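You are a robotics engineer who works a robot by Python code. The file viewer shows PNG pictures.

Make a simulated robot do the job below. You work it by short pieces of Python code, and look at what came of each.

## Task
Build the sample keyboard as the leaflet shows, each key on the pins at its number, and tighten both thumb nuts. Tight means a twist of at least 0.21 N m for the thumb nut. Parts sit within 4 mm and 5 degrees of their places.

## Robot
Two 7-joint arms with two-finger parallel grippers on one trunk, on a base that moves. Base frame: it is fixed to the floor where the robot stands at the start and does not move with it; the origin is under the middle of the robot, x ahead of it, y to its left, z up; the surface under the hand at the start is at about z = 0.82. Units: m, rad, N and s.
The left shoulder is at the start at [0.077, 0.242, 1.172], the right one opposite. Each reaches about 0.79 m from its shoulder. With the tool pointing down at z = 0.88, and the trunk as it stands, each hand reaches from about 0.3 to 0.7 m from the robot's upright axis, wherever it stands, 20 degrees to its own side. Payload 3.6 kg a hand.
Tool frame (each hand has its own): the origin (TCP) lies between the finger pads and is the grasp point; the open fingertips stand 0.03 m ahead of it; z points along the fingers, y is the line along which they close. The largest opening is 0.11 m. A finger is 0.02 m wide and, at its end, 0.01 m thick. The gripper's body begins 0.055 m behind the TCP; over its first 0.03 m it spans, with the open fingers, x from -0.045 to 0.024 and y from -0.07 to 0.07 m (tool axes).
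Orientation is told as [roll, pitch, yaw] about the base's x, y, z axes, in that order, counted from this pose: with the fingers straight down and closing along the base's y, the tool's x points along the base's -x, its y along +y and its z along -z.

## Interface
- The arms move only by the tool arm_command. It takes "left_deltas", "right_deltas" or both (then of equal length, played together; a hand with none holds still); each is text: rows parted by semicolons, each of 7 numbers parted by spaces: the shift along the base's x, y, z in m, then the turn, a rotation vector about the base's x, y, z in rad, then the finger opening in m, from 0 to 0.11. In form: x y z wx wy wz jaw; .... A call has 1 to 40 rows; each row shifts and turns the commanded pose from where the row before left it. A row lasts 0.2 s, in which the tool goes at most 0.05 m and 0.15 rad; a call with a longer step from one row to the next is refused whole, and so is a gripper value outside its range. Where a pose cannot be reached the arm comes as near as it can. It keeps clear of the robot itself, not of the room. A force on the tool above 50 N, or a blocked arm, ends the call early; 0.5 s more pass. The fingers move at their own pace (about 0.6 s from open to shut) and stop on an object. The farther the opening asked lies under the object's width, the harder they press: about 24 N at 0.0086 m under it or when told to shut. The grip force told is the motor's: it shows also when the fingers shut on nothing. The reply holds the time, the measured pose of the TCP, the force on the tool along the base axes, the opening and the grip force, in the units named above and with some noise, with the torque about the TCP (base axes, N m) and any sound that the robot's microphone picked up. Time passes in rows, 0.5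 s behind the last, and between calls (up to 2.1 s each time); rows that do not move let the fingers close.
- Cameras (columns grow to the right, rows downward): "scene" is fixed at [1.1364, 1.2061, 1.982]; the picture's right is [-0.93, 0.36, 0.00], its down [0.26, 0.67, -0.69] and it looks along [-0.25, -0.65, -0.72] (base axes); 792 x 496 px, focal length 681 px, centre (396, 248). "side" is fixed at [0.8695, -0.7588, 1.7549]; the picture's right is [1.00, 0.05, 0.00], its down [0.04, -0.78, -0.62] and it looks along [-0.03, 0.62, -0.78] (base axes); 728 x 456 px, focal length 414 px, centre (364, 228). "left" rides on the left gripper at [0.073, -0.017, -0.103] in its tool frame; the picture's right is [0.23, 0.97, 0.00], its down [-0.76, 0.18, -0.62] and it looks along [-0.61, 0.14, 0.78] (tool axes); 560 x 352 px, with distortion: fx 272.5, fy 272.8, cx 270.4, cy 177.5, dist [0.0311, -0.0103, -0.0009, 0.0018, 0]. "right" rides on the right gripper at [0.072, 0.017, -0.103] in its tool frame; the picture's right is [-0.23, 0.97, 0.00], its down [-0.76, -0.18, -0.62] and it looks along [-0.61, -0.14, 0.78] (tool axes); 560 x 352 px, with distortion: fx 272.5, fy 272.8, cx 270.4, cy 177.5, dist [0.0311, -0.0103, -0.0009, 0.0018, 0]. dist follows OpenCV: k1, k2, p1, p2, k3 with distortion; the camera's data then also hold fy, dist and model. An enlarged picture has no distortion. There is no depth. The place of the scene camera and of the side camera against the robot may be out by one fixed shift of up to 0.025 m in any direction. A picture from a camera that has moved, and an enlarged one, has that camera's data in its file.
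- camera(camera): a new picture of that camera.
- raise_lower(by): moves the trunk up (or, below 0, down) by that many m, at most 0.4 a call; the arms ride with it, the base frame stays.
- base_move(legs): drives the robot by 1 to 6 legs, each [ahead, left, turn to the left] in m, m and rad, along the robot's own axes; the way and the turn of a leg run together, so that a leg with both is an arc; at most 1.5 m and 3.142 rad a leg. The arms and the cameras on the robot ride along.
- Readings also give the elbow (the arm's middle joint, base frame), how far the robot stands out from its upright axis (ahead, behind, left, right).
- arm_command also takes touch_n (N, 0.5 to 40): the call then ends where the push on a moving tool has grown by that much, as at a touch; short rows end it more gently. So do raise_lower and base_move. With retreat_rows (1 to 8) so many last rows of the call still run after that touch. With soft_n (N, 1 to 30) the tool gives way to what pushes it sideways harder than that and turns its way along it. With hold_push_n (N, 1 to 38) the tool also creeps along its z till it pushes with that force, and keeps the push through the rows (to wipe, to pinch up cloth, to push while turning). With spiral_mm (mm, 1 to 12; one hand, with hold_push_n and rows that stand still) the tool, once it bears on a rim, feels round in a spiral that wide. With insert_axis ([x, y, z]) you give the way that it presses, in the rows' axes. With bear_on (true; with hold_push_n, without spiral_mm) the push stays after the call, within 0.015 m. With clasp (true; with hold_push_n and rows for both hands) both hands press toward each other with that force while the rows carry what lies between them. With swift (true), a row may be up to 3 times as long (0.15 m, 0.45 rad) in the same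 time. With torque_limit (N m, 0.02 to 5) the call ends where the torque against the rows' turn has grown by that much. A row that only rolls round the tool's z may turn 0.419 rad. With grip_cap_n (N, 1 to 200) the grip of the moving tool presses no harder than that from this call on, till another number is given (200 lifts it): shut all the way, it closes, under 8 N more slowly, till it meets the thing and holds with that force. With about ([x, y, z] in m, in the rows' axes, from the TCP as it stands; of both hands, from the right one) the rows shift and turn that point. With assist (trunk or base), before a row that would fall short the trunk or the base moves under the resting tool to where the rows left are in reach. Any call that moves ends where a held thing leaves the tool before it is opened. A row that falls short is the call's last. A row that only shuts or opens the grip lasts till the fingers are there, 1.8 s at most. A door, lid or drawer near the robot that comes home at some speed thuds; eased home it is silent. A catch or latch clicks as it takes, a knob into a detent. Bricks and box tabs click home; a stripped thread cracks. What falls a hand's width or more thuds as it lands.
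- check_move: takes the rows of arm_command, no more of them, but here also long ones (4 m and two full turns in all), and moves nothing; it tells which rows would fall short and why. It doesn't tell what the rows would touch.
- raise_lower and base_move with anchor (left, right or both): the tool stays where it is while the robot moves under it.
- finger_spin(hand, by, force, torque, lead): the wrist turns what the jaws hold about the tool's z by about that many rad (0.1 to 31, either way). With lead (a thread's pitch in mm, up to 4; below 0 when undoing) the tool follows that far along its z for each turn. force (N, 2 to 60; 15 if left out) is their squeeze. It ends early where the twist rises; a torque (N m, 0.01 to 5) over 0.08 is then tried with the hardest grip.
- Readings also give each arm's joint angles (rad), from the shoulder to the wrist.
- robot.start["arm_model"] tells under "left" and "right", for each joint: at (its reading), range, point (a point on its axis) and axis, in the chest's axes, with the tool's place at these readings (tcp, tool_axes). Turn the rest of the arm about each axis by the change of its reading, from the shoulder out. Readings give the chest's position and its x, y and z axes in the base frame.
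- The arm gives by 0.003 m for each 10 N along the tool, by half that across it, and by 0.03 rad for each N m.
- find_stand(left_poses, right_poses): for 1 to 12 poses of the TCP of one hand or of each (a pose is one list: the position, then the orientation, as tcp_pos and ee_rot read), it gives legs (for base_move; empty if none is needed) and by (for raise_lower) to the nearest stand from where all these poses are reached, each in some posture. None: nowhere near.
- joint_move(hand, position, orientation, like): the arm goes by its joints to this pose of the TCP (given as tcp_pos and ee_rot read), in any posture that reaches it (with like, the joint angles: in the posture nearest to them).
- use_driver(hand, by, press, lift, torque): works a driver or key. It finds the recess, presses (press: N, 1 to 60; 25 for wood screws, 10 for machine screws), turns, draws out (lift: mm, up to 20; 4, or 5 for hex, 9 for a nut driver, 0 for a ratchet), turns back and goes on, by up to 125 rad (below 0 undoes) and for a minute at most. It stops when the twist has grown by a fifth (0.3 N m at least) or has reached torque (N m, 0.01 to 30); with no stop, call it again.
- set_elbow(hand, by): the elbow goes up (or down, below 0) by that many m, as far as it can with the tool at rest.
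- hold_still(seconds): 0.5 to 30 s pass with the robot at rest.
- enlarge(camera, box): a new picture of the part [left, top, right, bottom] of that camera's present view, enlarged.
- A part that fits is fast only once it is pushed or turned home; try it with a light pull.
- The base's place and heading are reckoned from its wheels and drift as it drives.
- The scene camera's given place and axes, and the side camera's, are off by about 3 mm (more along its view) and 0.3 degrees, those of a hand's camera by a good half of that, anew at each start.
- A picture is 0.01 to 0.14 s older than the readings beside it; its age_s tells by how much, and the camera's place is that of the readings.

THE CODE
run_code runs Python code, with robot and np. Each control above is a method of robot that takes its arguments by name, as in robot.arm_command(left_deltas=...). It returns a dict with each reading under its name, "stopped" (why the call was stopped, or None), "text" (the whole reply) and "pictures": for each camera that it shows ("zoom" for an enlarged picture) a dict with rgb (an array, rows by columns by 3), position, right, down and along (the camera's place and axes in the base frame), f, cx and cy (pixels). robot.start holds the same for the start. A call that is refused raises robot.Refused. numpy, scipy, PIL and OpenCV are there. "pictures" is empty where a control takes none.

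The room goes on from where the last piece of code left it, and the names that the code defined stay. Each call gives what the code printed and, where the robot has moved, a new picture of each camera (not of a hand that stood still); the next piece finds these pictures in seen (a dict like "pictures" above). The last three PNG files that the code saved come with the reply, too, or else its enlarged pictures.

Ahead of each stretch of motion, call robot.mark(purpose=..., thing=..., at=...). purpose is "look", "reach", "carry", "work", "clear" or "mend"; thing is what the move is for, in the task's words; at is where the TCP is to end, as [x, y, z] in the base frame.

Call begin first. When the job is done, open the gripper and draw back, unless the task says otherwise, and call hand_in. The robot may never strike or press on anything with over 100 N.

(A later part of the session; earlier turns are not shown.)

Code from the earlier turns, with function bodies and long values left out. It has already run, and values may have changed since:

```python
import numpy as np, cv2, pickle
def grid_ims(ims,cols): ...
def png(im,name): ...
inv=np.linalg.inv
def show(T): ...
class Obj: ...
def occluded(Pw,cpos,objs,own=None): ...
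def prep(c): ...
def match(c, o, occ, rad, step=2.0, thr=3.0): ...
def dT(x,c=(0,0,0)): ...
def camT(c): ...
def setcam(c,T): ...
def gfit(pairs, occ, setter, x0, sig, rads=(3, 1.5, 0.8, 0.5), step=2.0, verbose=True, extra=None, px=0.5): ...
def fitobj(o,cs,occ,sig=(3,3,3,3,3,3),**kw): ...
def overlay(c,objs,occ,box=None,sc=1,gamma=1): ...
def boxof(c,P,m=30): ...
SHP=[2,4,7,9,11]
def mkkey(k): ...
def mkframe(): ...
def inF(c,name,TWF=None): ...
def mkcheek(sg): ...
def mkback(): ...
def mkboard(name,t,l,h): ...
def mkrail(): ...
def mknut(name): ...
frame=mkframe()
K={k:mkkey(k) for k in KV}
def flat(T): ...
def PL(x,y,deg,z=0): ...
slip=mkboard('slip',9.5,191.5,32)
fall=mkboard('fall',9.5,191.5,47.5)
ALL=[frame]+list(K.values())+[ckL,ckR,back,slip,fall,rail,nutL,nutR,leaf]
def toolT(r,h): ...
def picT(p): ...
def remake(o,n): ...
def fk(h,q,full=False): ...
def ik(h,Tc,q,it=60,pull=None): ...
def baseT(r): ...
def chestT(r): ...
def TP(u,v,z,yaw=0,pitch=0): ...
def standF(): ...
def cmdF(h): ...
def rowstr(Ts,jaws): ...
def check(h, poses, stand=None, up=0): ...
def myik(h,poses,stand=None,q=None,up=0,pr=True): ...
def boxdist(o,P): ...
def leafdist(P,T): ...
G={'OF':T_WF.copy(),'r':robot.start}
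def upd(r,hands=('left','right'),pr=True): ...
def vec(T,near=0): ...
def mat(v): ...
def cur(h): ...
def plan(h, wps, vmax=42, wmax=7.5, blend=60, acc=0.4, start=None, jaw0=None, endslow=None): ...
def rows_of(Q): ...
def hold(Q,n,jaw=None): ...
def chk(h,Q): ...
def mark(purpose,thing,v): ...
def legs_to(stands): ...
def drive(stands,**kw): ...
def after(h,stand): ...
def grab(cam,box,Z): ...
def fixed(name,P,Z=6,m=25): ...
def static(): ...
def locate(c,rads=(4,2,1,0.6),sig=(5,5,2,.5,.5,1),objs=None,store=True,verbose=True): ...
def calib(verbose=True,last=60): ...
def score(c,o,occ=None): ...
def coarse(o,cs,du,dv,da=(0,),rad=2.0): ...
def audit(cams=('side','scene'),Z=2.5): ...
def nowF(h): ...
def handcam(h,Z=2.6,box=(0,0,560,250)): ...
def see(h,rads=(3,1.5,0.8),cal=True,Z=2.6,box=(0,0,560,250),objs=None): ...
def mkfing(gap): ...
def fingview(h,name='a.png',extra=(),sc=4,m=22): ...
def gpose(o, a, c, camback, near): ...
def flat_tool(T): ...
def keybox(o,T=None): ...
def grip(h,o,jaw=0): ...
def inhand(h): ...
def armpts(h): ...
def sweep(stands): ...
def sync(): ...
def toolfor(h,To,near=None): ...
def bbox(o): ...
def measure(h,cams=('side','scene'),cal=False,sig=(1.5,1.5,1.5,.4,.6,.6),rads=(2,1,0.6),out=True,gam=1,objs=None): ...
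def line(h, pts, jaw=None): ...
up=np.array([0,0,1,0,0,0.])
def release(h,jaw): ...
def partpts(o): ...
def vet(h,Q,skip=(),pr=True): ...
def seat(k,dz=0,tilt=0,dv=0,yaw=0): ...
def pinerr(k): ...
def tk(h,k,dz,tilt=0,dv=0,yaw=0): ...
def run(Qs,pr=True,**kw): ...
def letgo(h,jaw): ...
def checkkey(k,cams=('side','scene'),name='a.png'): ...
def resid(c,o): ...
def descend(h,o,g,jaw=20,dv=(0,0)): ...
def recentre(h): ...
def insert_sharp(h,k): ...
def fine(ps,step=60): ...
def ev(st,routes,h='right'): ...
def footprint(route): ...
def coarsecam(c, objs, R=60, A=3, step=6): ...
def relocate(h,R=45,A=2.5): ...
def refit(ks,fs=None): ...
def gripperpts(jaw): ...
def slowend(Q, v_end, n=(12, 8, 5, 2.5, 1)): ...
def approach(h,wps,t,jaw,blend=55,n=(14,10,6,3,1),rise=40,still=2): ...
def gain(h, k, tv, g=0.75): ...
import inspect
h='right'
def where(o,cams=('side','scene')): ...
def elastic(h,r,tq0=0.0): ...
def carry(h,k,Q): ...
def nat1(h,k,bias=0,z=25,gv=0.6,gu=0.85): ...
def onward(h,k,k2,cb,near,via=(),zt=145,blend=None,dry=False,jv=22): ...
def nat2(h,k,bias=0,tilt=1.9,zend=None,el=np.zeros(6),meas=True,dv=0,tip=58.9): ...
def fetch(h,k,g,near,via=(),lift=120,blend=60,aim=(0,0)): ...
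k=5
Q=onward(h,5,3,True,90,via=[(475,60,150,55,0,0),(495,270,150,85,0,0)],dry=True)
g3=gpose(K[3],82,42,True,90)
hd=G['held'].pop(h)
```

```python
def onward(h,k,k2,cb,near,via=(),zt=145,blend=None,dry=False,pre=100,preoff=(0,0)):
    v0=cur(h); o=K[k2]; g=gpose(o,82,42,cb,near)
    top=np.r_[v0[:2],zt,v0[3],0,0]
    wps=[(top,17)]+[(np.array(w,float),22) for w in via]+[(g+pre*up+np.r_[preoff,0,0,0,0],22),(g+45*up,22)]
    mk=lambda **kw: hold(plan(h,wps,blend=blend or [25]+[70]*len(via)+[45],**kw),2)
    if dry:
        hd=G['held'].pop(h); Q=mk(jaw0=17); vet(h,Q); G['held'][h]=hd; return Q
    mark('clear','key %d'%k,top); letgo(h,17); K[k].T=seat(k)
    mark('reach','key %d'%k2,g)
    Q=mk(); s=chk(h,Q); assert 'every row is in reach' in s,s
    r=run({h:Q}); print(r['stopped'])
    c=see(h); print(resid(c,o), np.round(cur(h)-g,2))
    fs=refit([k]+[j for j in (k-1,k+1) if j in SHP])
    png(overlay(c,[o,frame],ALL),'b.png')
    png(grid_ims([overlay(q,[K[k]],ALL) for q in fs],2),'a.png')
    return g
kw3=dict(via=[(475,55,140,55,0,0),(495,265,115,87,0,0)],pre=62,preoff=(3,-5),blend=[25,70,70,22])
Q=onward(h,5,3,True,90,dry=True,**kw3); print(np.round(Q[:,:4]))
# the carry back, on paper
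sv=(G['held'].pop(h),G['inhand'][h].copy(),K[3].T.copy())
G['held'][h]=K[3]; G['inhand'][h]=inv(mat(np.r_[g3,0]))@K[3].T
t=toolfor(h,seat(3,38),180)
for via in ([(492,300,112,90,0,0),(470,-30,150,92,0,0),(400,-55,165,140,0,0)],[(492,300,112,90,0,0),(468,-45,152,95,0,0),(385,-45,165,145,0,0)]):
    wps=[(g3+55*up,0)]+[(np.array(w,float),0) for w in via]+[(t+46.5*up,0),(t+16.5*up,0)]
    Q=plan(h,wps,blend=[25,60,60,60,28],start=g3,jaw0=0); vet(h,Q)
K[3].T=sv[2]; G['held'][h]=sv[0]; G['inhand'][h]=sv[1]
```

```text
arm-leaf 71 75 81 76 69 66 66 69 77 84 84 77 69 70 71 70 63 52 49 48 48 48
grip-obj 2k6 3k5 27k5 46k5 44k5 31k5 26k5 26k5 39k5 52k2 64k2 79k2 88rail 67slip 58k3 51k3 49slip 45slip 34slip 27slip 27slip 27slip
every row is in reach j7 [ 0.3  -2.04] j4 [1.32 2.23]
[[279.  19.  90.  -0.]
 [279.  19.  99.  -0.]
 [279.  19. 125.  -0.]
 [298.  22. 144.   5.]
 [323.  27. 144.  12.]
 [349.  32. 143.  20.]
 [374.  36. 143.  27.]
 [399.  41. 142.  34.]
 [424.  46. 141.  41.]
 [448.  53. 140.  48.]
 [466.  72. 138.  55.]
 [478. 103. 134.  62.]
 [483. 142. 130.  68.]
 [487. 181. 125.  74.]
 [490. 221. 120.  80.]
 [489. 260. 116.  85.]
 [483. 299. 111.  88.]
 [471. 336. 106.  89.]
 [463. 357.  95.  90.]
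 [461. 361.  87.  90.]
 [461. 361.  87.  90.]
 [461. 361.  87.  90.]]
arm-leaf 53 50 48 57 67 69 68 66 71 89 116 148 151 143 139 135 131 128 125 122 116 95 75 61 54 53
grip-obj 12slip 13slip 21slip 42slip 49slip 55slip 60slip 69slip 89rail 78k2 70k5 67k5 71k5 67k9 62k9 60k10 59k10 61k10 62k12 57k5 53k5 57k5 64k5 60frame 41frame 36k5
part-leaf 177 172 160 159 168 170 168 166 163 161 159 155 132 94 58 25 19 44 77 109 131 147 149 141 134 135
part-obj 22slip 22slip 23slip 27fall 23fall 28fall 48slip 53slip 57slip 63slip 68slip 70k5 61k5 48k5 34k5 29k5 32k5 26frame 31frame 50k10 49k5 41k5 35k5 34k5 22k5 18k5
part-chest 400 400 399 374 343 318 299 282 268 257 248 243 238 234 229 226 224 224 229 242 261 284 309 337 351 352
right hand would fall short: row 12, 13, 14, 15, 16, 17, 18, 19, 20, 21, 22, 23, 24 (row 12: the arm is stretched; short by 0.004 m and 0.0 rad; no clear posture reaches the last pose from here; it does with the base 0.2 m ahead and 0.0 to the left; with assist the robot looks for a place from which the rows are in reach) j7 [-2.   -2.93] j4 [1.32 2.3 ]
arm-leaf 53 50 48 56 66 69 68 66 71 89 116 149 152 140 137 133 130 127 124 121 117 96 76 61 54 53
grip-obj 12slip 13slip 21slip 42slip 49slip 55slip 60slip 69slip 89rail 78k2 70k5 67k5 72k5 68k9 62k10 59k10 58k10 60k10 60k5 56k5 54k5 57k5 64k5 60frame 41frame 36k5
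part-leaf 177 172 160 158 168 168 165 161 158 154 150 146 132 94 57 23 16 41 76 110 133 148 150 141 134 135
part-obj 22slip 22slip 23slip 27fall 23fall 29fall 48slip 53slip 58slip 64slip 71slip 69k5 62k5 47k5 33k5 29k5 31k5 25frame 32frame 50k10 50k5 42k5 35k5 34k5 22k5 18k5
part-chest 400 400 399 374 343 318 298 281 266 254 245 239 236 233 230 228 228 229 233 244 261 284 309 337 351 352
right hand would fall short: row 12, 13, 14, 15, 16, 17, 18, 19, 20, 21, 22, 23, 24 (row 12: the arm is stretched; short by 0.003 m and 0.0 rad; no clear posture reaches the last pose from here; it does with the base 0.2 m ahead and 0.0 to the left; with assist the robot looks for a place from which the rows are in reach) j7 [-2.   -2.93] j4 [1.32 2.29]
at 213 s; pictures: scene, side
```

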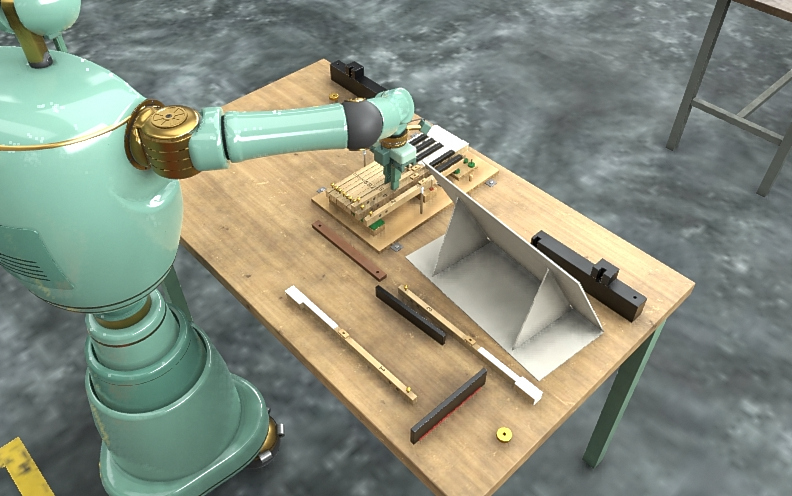

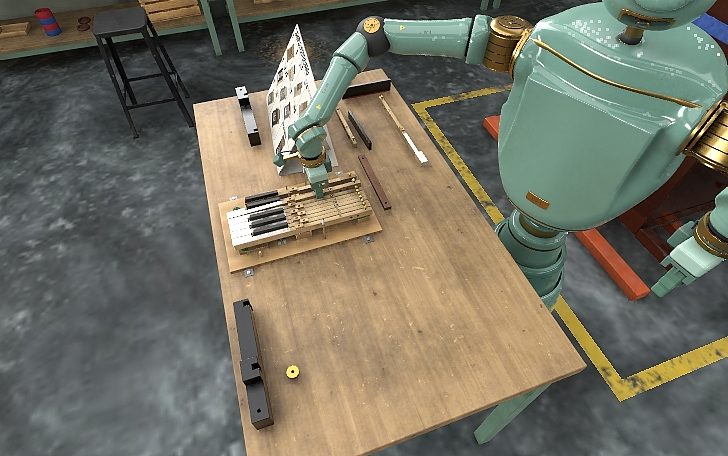

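```python
kw3=dict(via=[(475,55,140,-45,0,0),(495,265,115,-86,0,0)],pre=62,preoff=(3,-5),blend=[25,70,70,22])
Q=onward(h,5,3,False,-90,dry=True,**kw3)
g3=gpose(K[3],82,42,False,-90)
sv=(G['held'].pop(h),G['inhand'][h].copy(),K[3].T.copy())
G['held'][h]=K[3]; G['inhand'][h]=inv(mat(np.r_[g3,0]))@K[3].T
t=toolfor(h,seat(3,38),0)
for via in ([(492,290,118,-90,0,0),(475,-95,155,-85,0,0),(390,-75,167,-40,0,0)],[(492,290,118,-90,0,0),(472,-110,160,-78,0,0)]):
    wps=[(g3+62*up,0)]+[(np.array(w,float),0) for w in via]+[(t+46.5*up,0),(t+16.5*up,0)]
    Q=plan(h,wps,blend=[25]+[70]*len(via)+[28],start=g3,jaw0=0); vet(h,Q)
    print(check(h,[q[:6] for q in Q[::3]][:12]) if 0 else '')
K[3].T=sv[2]; G['held'][h]=sv[0]; G['inhand'][h]=sv[1]
print([j['range'] for j in robot.start['arm_model']['right']['joints']] if 'joints' in robot.start['arm_model']['right'] else robot.start['arm_model']['right'])
```

```text
arm-leaf 71 75 81 73 68 73 80 71 68 68 72 81 73 73 71 64 52 49 48 48 48
grip-obj 2k6 3k5 27k5 45k5 43k5 28k5 26k5 32k5 52k5 67k2 80k2 82slip 64slip 59slip 51k3 49slip 45slip 35slip 27slip 27slip 27slip
every row is in reach j7 [0.3  1.07] j4 [1.32 2.23]
arm-leaf 53 50 48 50 62 67 68 68 73 91 117 134 156 140 135 133 131 129 127 124 121 117 104 81 63 54 53
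grip-obj 12slip 13slip 21slip 47slip 53slip 59slip 63slip 70slip 91rail 83k2 76k5 72k5 79k5 81k11 74k12 67k12 62k12 61k12 62k12 63k12 64k10 61k5 61k5 65k5 61frame 41frame 36k5
part-leaf 177 172 159 153 164 168 167 165 162 160 158 156 153 142 105 72 54 51 71 97 126 145 157 155 142 134 135
part-obj 22slip 22slip 23slip 33fall 28fall 32fall 51fall 55slip 59slip 63slip 68slip 74slip 73k5 66k5 46k5 31k5 32k5 27frame 28frame 43frame 52k12 52k10 48k5 36k5 34k5 22k5 18k5
part-chest 400 400 399 379 347 320 298 280 264 250 240 233 229 229 229 227 226 227 229 235 247 264 286 310 337 351 352
right hand would fall short: row 13, 14, 15, 16, 17, 18, 19, 20, 21, 22, 23, 24, 25 (row 13: the arm is stretched; short by 0.03 m and 0.035 rad; no clear posture reaches the last pose from here; it does with the base 0.2 m ahead and 0.0 to the left; with assist the robot looks for a place from which the rows are in reach) j7 [1.14 0.22] j4 [1.32 2.32]

arm-leaf 53 50 48 51 62 67 68 67 74 95 113 132 153 139 134 131 128 125 122 118 105 86 71 60 54 53
grip-obj 12slip 13slip 22slip 47slip 54slip 59slip 64slip 72slip 92rail 83k2 75k5 72k5 82k5 81k11 72k12 63k12 59k12 59k12 54k5 50k5 50k5 60k5 64k5 59frame 41frame 36k5
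part-leaf 177 172 159 153 164 165 161 156 150 145 140 134 129 117 83 52 33 42 72 100 124 140 144 139 134 135
part-obj 22slip 22slip 23slip 33fall 28fall 33fall 52slip 57slip 62slip 69slip 76slip 65gus 67k5 58k5 35k5 32k5 32frame 24frame 29frame 44frame 43k5 37k5 34k5 34k5 23k5 18k5
part-chest 400 400 399 378 345 318 295 275 258 244 232 224 220 219 222 224 229 236 246 259 275 294 315 338 351 352
right hand would fall short: row 13, 14, 15, 16, 17, 18, 19, 20, 21, 22, 23, 24 (row 13: the arm is stretched; short by 0.039 m and 0.035 rad; no clear posture reaches the last pose from here; it does with the base 0.2 m ahead and 0.0 to the left; with assist the robot looks for a place from which the rows are in reach) j7 [1.14 0.21] j4 [1.32 2.32]

{'at': [2.30331, 0.33947, -1.63502, 1.73521, -1.66278, 1.96925, -2.39773], 'range': [[-1.15192, 2.96706], [-0.40143, 2.56563], [-2.56563, 2.56563], [0.03491, 2.51327], [-2.86234, 2.86234], [-2.86234, 2.86234], [-3.00197, 3.00197]], 'point': [[0.0193, -0.1738, 0.0002], [0.0193, -0.2419, 0.0002], [0.0849, -0.273, 0.0592], [0.2464, -0.3183, 0.2021], [0.2838, -0.2329, 0.2275], [0.3173, -0.0404, 0.241], [0.3261, -0.0404, 0.1867]], 'axis': [[0.0, -1.0, -0.0001], [0.6691, 0.0001, -0.7431], [0.7007, -0.3331, 0.6309], [-0.6519, 0.0604, 0.7559], [0.1714, 0.9828, 0.0693], [-0.4994, 0.6374, -0.5868], [0.159, 0.0004, -0.9873]], 'slides': [False, False, False, False, False, False, False], 'tcp': [0.3475, -0.0403, 0.0534], 'tool_axes': [[-0.9873, 0.0, -0.159], [-0.0001, 1.0, 0.0004], [0.159, 0.0004, -0.9873]]}
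at 213 s; pictures: scene, side
```

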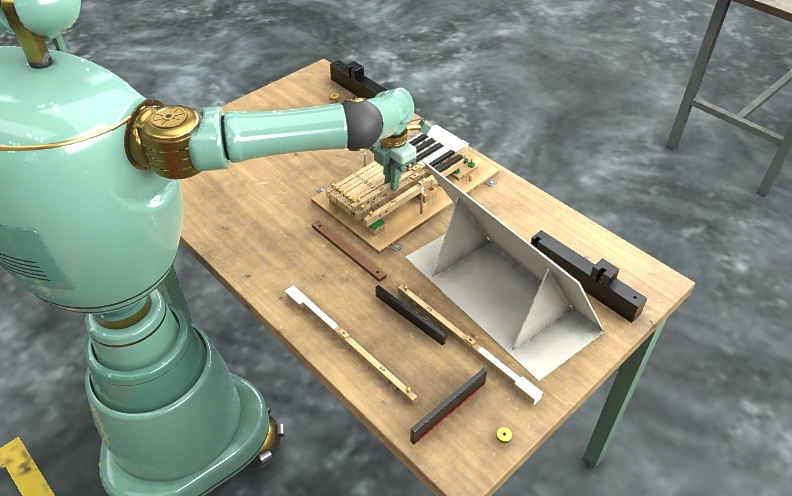

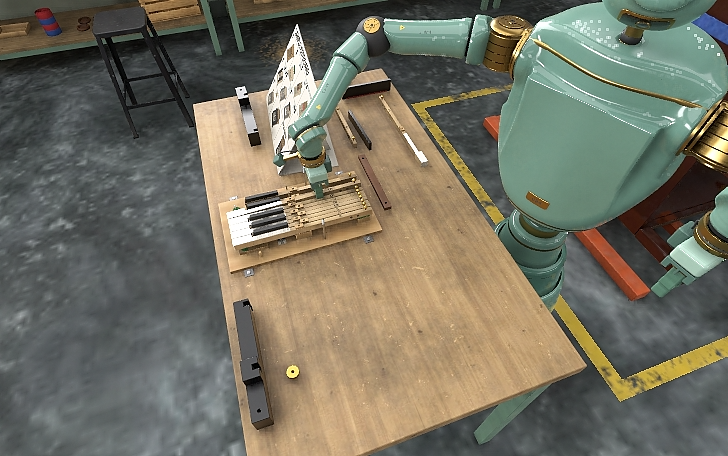

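```python
via3=[(492,290,118,-90,0,0),(475,-95,155,-85,0,0),(390,-75,167,-40,0,0)]
wps=[(g3+62*up,0)]+[(np.array(w,float),0) for w in via3]+[(t+46.5*up,0),(t+16.5*up,0)]
Qr=plan(h,wps,blend=[25,70,70,70,28],start=g3,jaw0=0)
Qg=onward(h,5,3,False,-90,dry=True,**kw3)
s=chk(h,np.vstack([Qg[::2],Qr])); print(s)
assert 'every row is in reach' in s
where(K[3]); where(slip)
g=onward(h,5,3,False,-90,**kw3)
```

```text
arm-leaf 71 75 81 73 68 73 80 71 68 68 72 81 73 73 71 64 52 49 48 48 48
grip-obj 2k6 3k5 27k5 45k5 43k5 28k5 26k5 32k5 52k5 67k2 80k2 82slip 64slip 59slip 51k3 49slip 45slip 35slip 27slip 27slip 27slip
every row is in reach j7 [0.3  1.07] j4 [1.32 2.23]
every row is in reach
k3 [(215, 225, 0.06), (392, 392, 0.06)]
slip [(226, 228, 0.21), (224, 228, 0.1)]
TEXT: ["right joints allow a turn about the tool's z of: [2.618, -3.316]"]
TEXT: ["right joints allow a turn about the tool's z of: [2.269, -4.014]"]
right rows 20 read-cmd [ 1.16  0.86  0.43  0.16  0.42 -0.21] F [-0.35, -0.3, -0.24] tq [0.0, 0.06, -0.01] gap 0.0214 q [1.965, 2.012, -2.204, 1.405, -2.053, 1.417, 1.056] elbow [728. 305. 380.]
None
right shift [ 1.33  0.82 -2.4   0.13 -0.82 -0.07] sd [0.05 0.22 0.31 0.19 0.19 0.08] [('k1', '107/107', 0.08), ('k3', '134/134', 0.04), ('slip', '88/132', 0.09)]
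X left [ 0.49 -1.   -1.    0.1  -0.11  0.1 ] right [-1.07  0.65  3.4  -0.25  0.15  0.08] OF xyz [456.88 -78.26 820.18] rpy [-0.    0.01 21.94]
   right 5 [ 0.01  0.37  1.61 -0.21  0.93  0.05]
right seen at [462.79 361.71  85.66 -89.82   0.39  -0.22] reported [462.68 362.25  86.2  -89.81   0.38  -0.15]
(134, 134, 0.05) [ 1.49  0.73 43.66  0.13  0.39 -0.22]
5 xyz [199.61  18.94  36.89] rpy [-0.12 -0.08 -0.07] [('335/335', 0.06), ('311/311', 0.09)] key 5 bal du 0.21 dv 0.14 z 36.9 | front du 0.22 dv 0.32 z 36.7
4 xyz [216.18  32.39  37.19] rpy [-0.25  0.09 -0.32] [('225/238', 0.05), ('273/273', 0.07)] key 4 bal du -0.22 dv -0.51 z 37.2 | front du -0.22 dv 0.16 z 37.4
at 218 s; pictures: scene, right, side, b.png
```

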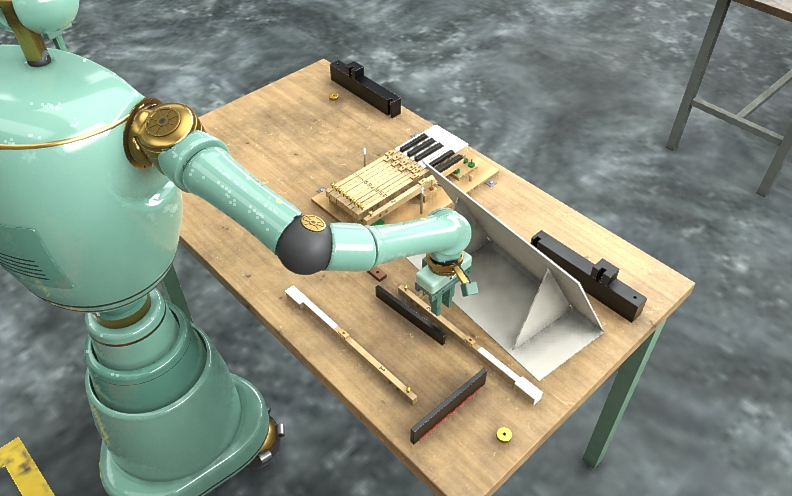

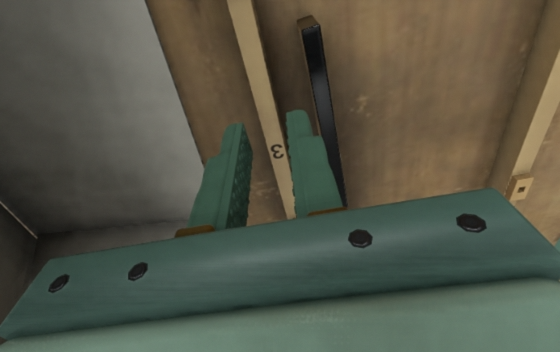

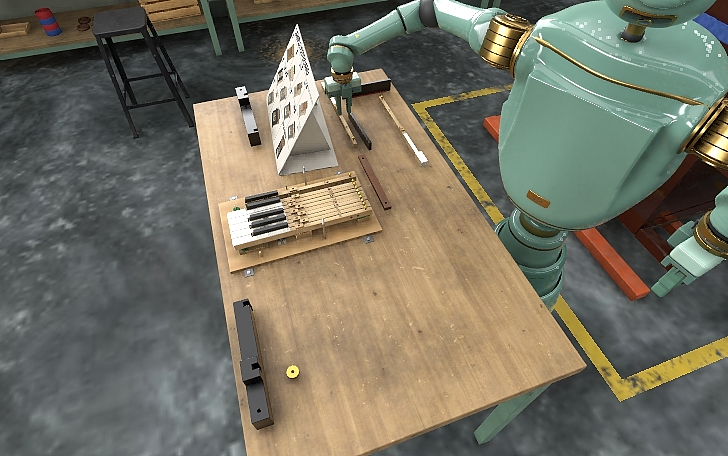

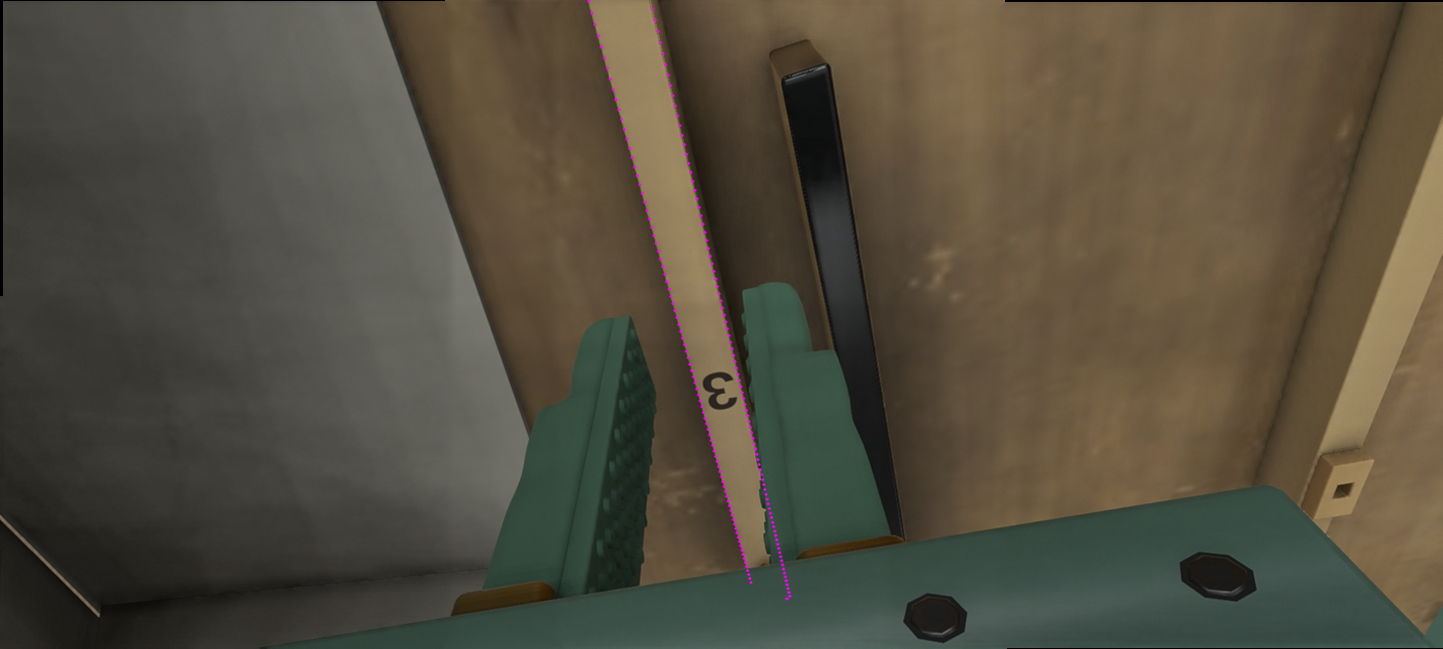

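```python
k=3
Q=fetch(h,k,g,0,via=via3,lift=62,blend=[25,70,70,70],aim=(0.5,-1.0)); print(len(Q))
```

```text
right shift [-0.05  0.03 -0.21  0.03 -0.16 -0.01] sd [0.05 0.18 0.2  0.1  0.11 0.06] [('k1', '107/107', 0.1), ('k3', '134/134', 0.05), ('slip', '88/133', 0.31)]
right seen at [462.65 361.73  85.45 -89.83   0.41  -0.31] reported [462.68 362.25  86.2  -89.81   0.38  -0.15]
k3 match 134 134 0.05
TEXT: ["right joints allow a turn about the tool's z of: [2.269, -4.014]"]
right rows 6 read-cmd [-1.38 -1.72  1.23  0.15  0.    0.  ] F [0.1, -0.7, -0.9] tq [0.0, 0.02, 0.0] gap 0.0214 q [2.101, 1.979, -2.421, 1.316, -1.99, 1.29, 1.075] elbow [708. 298. 368.]
right shift [-1.77 -0.88  0.82 -0.01 -0.01 -0.03] sd [0.06 0.25 0.32 0.12 0.12 0.09] [('k1', '1/1', 0.7), ('k3', '100/100', 0.04), ('slip', '65/117', 0.05)]
right seen at [459.53 360.11  42.83 -89.82  -0.    -0.01] reported [459.82 359.76  44.   -89.79  -0.03   0.17]
match 100 100 0.04 err [-1.77 -0.87  0.83  0.14 -0.   -0.01]
TEXT: ["right joints allow a turn about the tool's z of: [2.269, -4.014]"]
gap 0.0116 23.3 F [-0.6, 0.0, -0.7]
tool in part: xyz [82.87  0.   42.83] rpy [ 0. -0.  0.]
arm-leaf 51 48 46 50 62 67 68 68 75 95 119 138 157 150 151 150 148 147 145 142 138 120 95 74 57 54 53 53 53 53 53 53
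grip-obj 14slip 15slip 24slip 48slip 54slip 59slip 63slip 72slip 91rail 82k2 81k2 82k5 83k8 80k11 72k12 65k12 62k12 61k12 63k12 64k12 64k9 68k7 77k5 78k4 48frame 38frame 37frame 34k4 32k4 31k4 31k4 31k4
part-leaf 175 170 157 152 164 168 167 165 162 160 158 155 153 135 97 64 50 56 78 107 133 151 157 152 136 136 136 136 136 137 137 137
part-obj 24slip 24slip 25slip 34fall 27fall 31fall 51slip 55slip 59slip 63slip 69slip 74slip 78k2 67k2 46k2 45k5 44frame 26frame 30frame 51frame 51k10 51k10 50k8 50k5 38k4 20k4 12k4 8k4 6k4 5k4 5k4 5k4
part-chest 400 400 399 378 345 318 296 277 262 249 239 233 230 230 229 228 227 228 232 240 253 272 295 320 348 351 352 352 352 352 352 352
every row is in reach j7 [1.08 0.28] j4 [1.32 2.32]
32
at 220 s; pictures: scene, right, side, 1242_zoom.png, 1243_zoom.png, 1244_zoom.png
```

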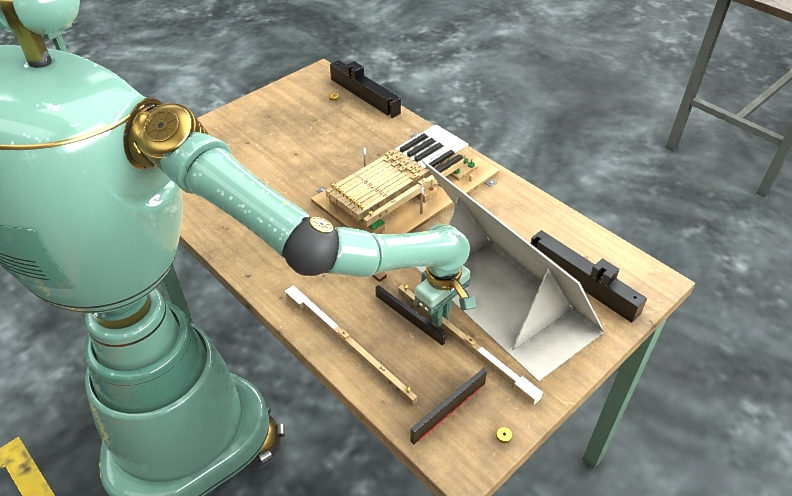

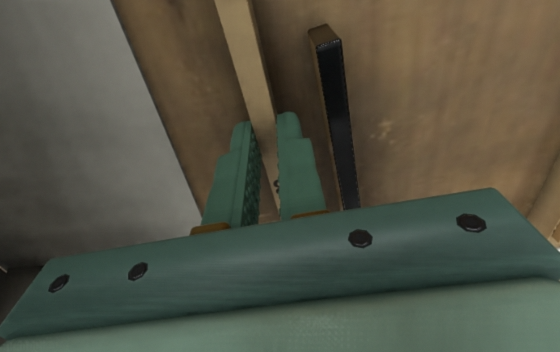

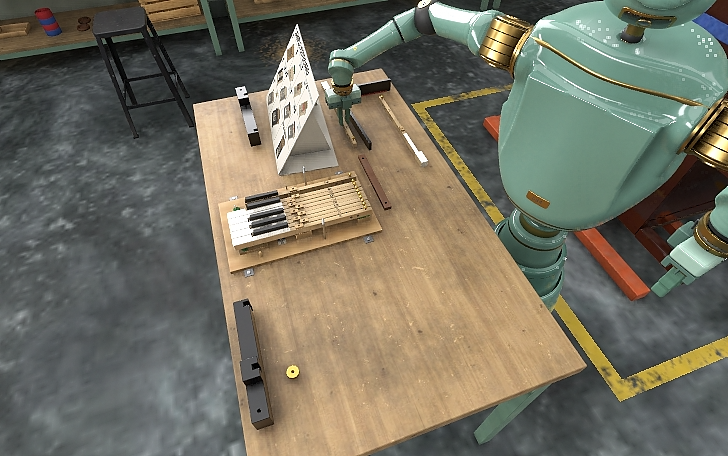

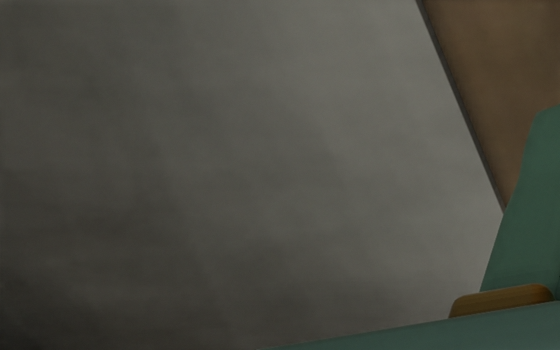

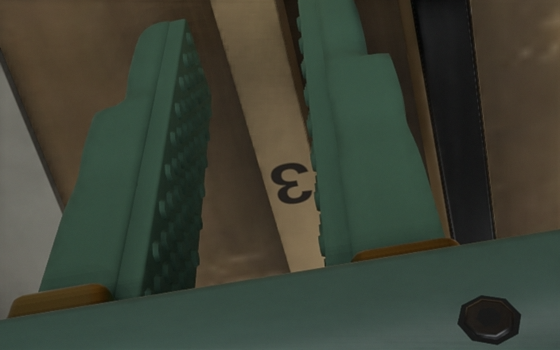

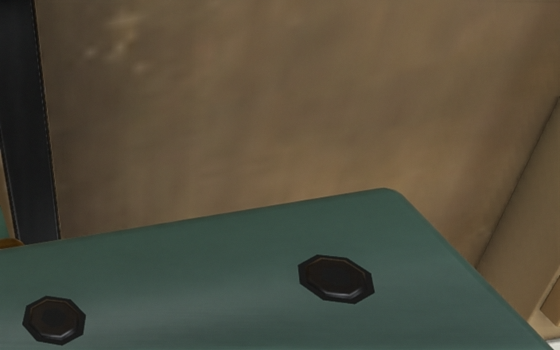

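```python
r=carry(h,k,Q); where(slip); where(fall)
```

```text
TEXT: ["right joints allow a turn about the tool's z of: [2.618, -3.316]"]
right rows 31 read-cmd [-0.97 -0.29  0.1  -0.27 -0.39 -0.4 ] F [0.34, -0.36, -1.01] tq [0.02, -0.01, 0.03] gap 0.0116 q [1.789, 1.173, -2.149, 1.428, -1.806, 1.316, 0.288] elbow [508. 183. 430.]
None
right shift [ 0.92  0.12  0.03 -0.09  0.21  0.  ] sd [0.06 0.04 0.07 0.05 0.08 0.05] [('frame', '188/210', 0.14), ('k2', '66/68', 0.11), ('k4', '55/55', 0.03), ('k5', '91/91', 0.05), ('k6', '95/95', 0.06), ('k7', '118/118', 0.03), ('k8', '125/129', 0.1), ('k9', '155/159', 0.1), ('k10', '170/174', 0.14), ('k11', '187/187', 0.08), ('k12', '165/166', 0.56), ('back', '26/26', 0.07), ('slip', '19/30', 0.29)]
right seen at [283.88  46.2  117.78  -0.27  -0.44  -0.28] reported [284.26  46.17 118.37  -0.24  -0.42  -0.23]
[('side', 'k3', '367/368', 0.12), ('scene', 'k3', '299/330', 0.09), ('right', 'k3', '70/70', 0.11)] sd [0.1  0.06 0.07 0.36 0.05 0.05]
k3 by hand xyz [201.22  46.25  74.55] rpy [-0.44 -0.28 -0.27] | fitted xyz [201.41  46.74  73.59] rpy [-0.54 -0.3  -0.34]
tool in part: xyz [82.7  -0.47 43.75] rpy [0.1  0.02 0.07]
key 3 bal du 2.01 dv -0.26 z 73.6 | front du 2.02 dv 0.63 z 72.8
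slip [(226, 228, 0.21), (228, 228, 0.08)]
fall [(150, 244, 0.8), (244, 244, 0.39)]
at 226 s; pictures: scene, right, side, b.png, a.png
```

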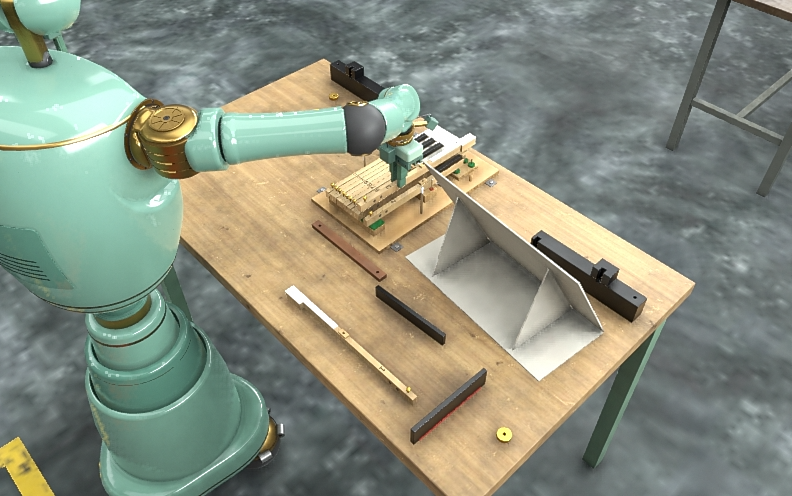

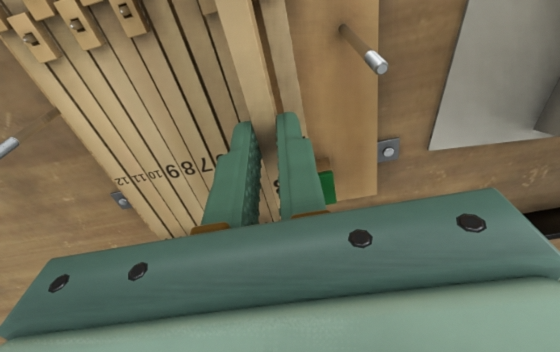

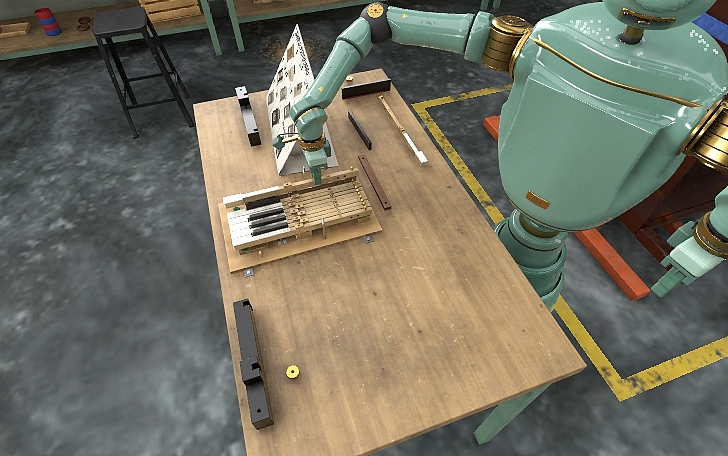

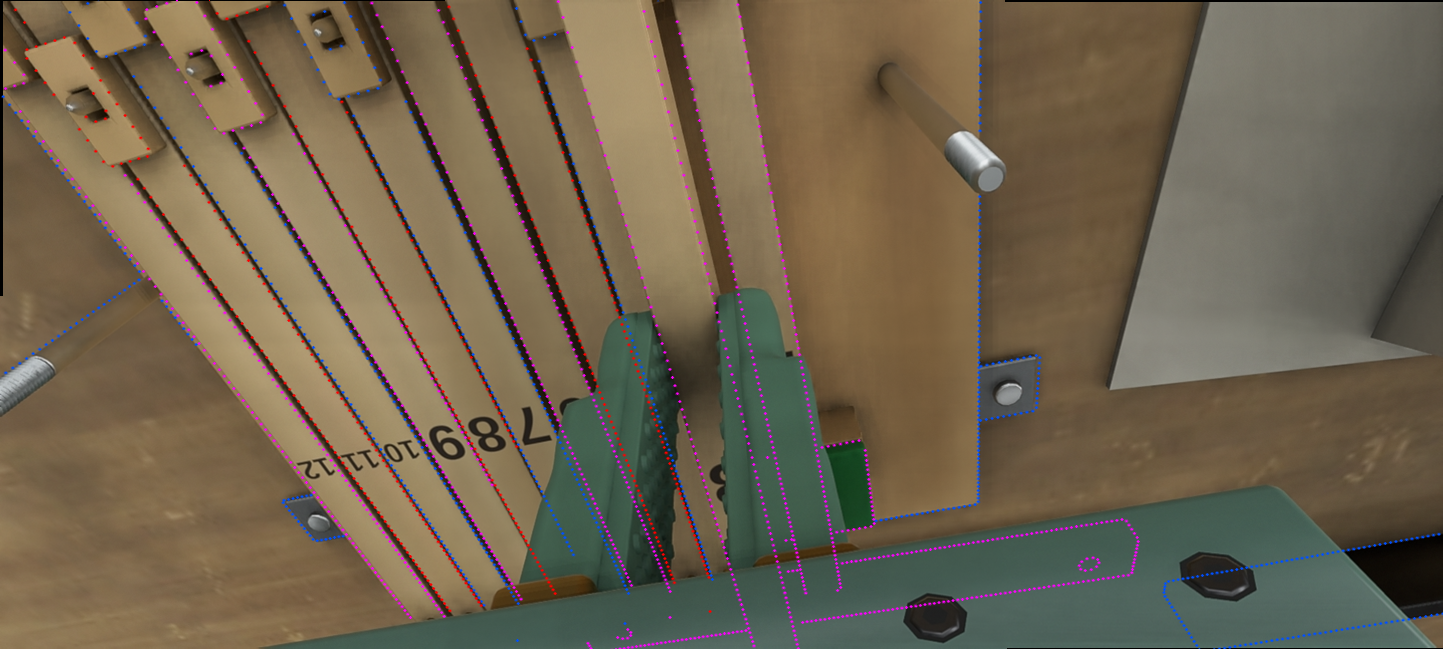

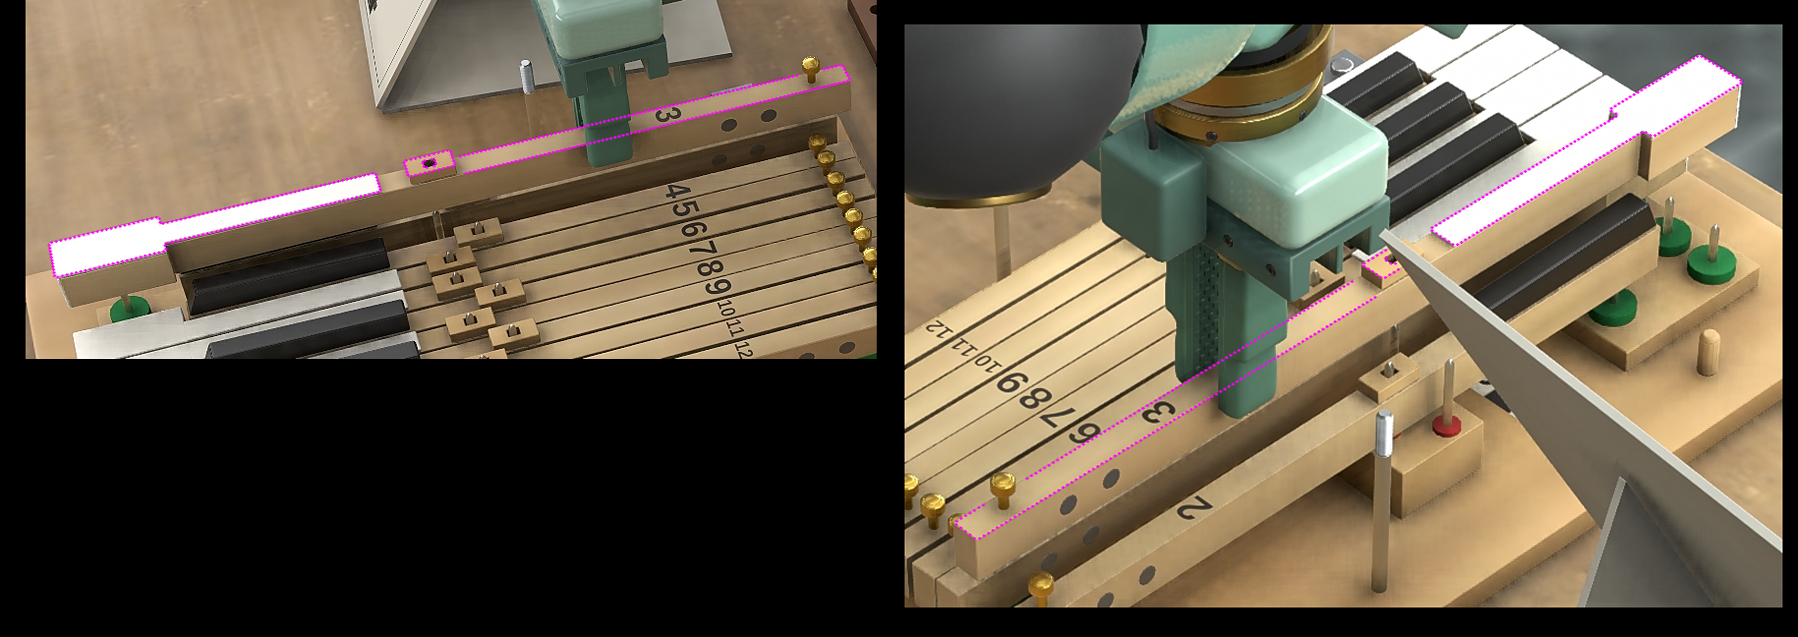

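```python
r=nat1(h,k,0.5,gv=1.2,gu=0.9)
```

```text
TEXT: ["right joints allow a turn about the tool's z of: [2.618, -3.316]"]
right rows 9 read-cmd [ 0.1  -0.01 -0.83 -0.19  0.01 -0.11] F [0.18, -0.18, -0.6] tq [0.02, -0.06, 0.01] gap 0.0116 q [1.754, 1.147, -2.145, 1.389, -1.789, 1.297, 0.281] elbow [505. 179. 426.]
stopped None
right shift [-0.46 -0.13  0.48 -0.12  0.07  0.05] sd [0.06 0.04 0.07 0.06 0.08 0.05] [('frame', '144/166', 0.1), ('k2', '66/68', 0.25), ('k4', '51/51', 0.03), ('k5', '82/82', 0.04), ('k6', '93/93', 0.05), ('k7', '122/124', 0.04), ('k8', '124/128', 0.09), ('k9', '150/153', 0.07), ('k10', '165/166', 0.2), ('k11', '167/167', 0.1), ('k12', '145/145', 0.38), ('back', '21/21', 0.06), ('slip', '16/22', 0.14)]
right seen at [281.41  46.23 107.    -0.32  -0.12  -0.65] reported [282.29  46.24 106.27  -0.32  -0.02  -0.64]
[('side', 'k3', '362/368', 0.13), ('scene', 'k3', '324/338', 0.09), ('right', 'k3', '70/70', 0.03)] sd [0.1  0.05 0.06 0.36 0.05 0.05]
k3 by hand xyz [199.23  47.09  62.28] rpy [-0.22 -0.68 -0.39] | fitted xyz [199.22  46.87  62.13] rpy [-0.3  -0.75 -0.35]
tool in part: xyz [82.77 -0.37 43.79] rpy [0.18 0.1  0.03]
key 3 bal du -0.18 dv -0.13 z 62.1 | front du -0.16 dv 0.78 z 60.2
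at 228 s; pictures: scene, right, side, b.png, a.png
```

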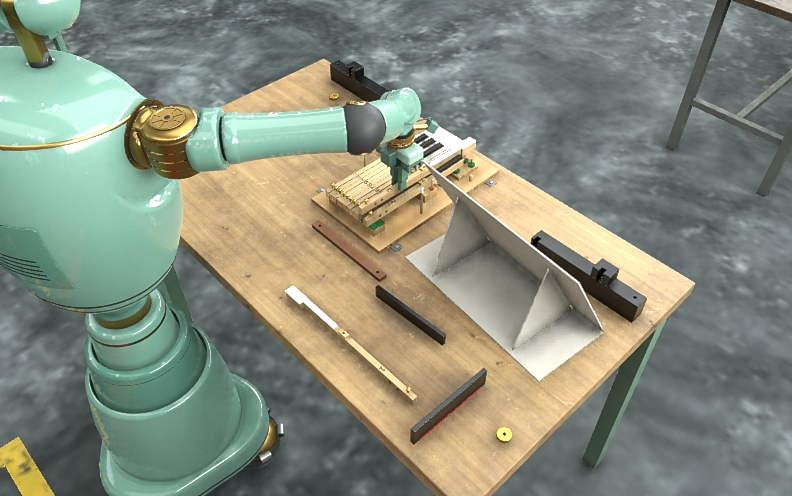

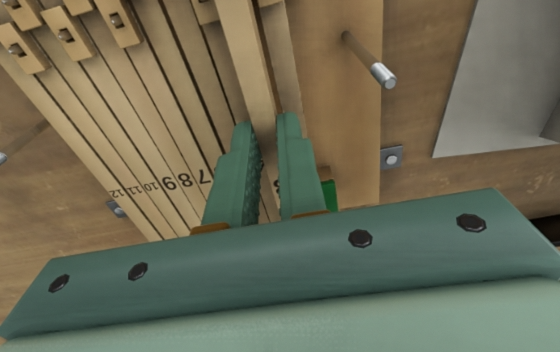

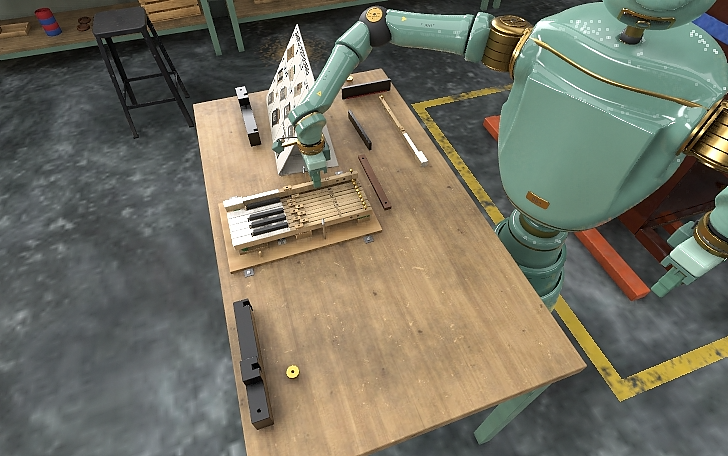

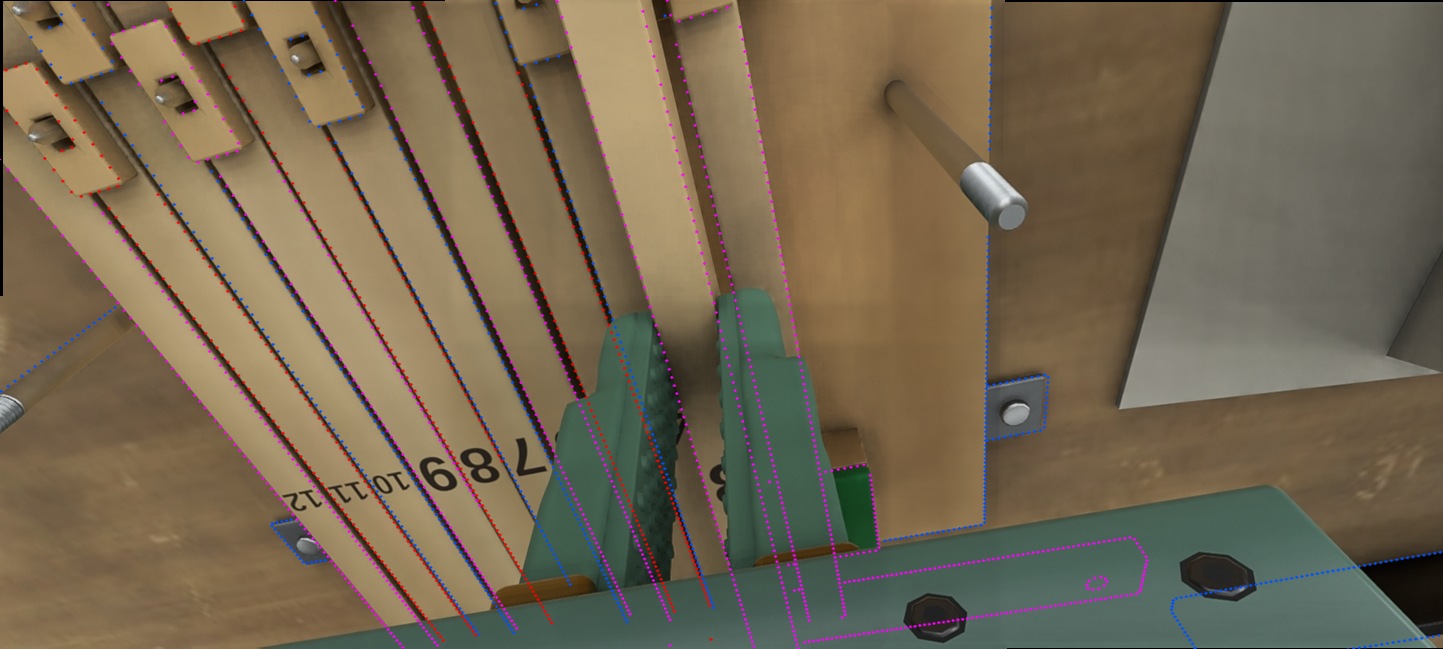

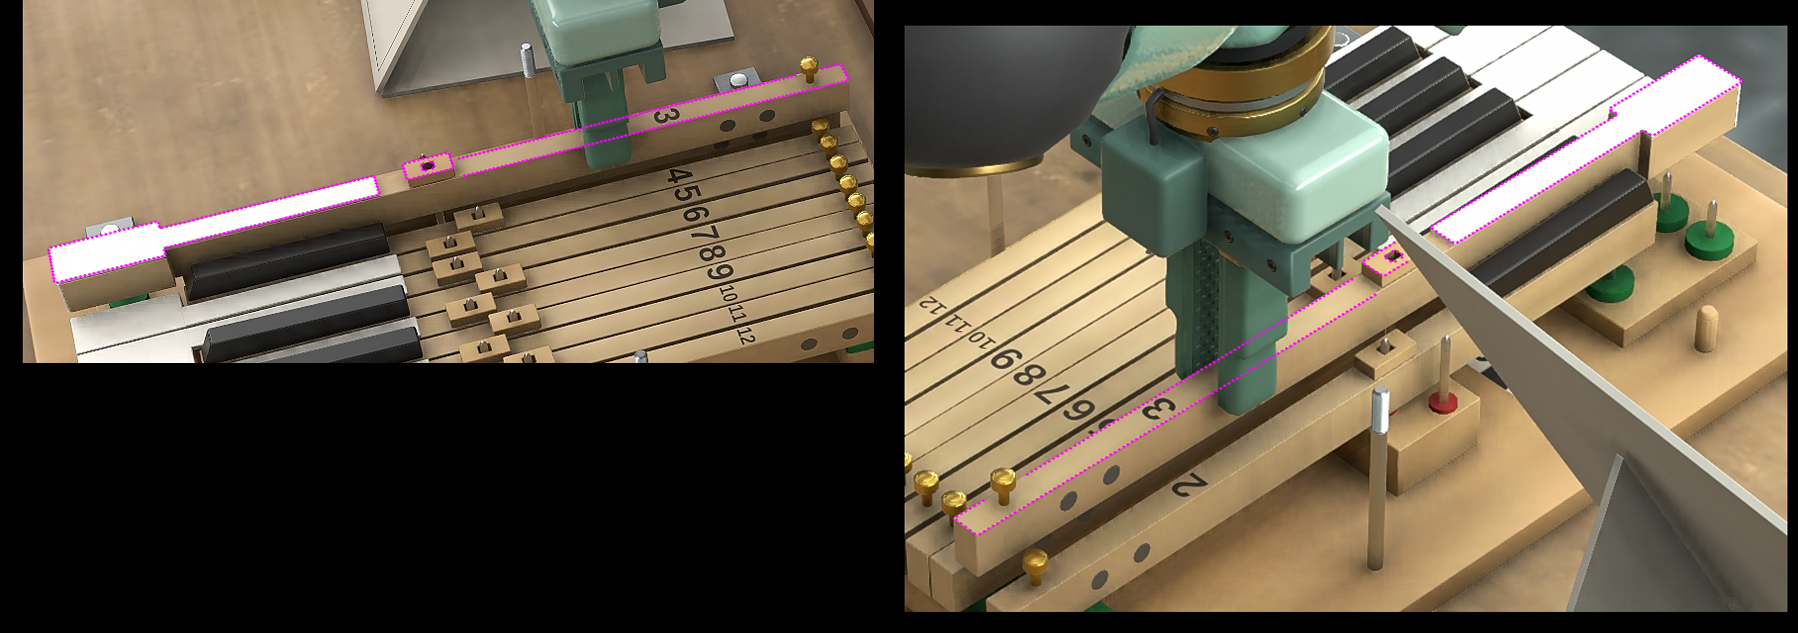

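```python
r=nat2(h,k,0.65,dv=-0.1,tip=59.6,tilt=1.8)
```

```text
zend 6.333000611644053
TEXT: ["right joints allow a turn about the tool's z of: [2.793, -3.142]"]
right rows 12 read-cmd [-1.16  1.15  1.24  0.12 -0.04 -0.12] F [0.06, -0.38, -1.0] tq [-0.01, 0.0, 0.06] gap 0.0116 q [1.698, 1.115, -2.138, 1.337, -1.756, 1.272, 0.26] elbow [496. 167. 420.]
stopped None 
right shift [ 0.03  0.53 -0.13  0.06  0.   -0.01] sd [0.07 0.04 0.07 0.06 0.08 0.05] [('frame', '101/121', 0.1), ('k2', '59/61', 0.21), ('k4', '89/89', 0.04), ('k5', '69/69', 0.04), ('k6', '96/99', 0.03), ('k7', '125/131', 0.05), ('k8', '114/116', 0.11), ('k9', '141/141', 0.06), ('k10', '136/136', 0.21), ('k11', '130/130', 0.12), ('k12', '119/119', 0.34), ('back', '12/12', 0.14), ('slip', '9/9', 0.13)]
right seen at [281.15  46.75  89.46  -0.05   0.18  -1.83] reported [280.83  47.44  90.11  -0.04   0.24  -1.81]
[('side', 'k3', '318/322', 0.07), ('scene', 'k3', '271/282', 0.09), ('right', 'k3', '70/70', 0.06)] sd [0.1  0.05 0.06 0.36 0.05 0.05]
k3 by hand xyz [199.89  47.23  42.92] rpy [-0.   -1.92 -0.08] | fitted xyz [199.93  47.11  42.97] rpy [-0.08 -1.88 -0.09]
tool in part: xyz [82.69 -0.29 43.81] rpy [0.27 0.05 0.04]
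key 3 bal du 0.53 dv 0.11 z 43.0 | front du 0.61 dv 0.35 z 38.0
at 231 s; pictures: scene, right, side, b.png, a.png
```

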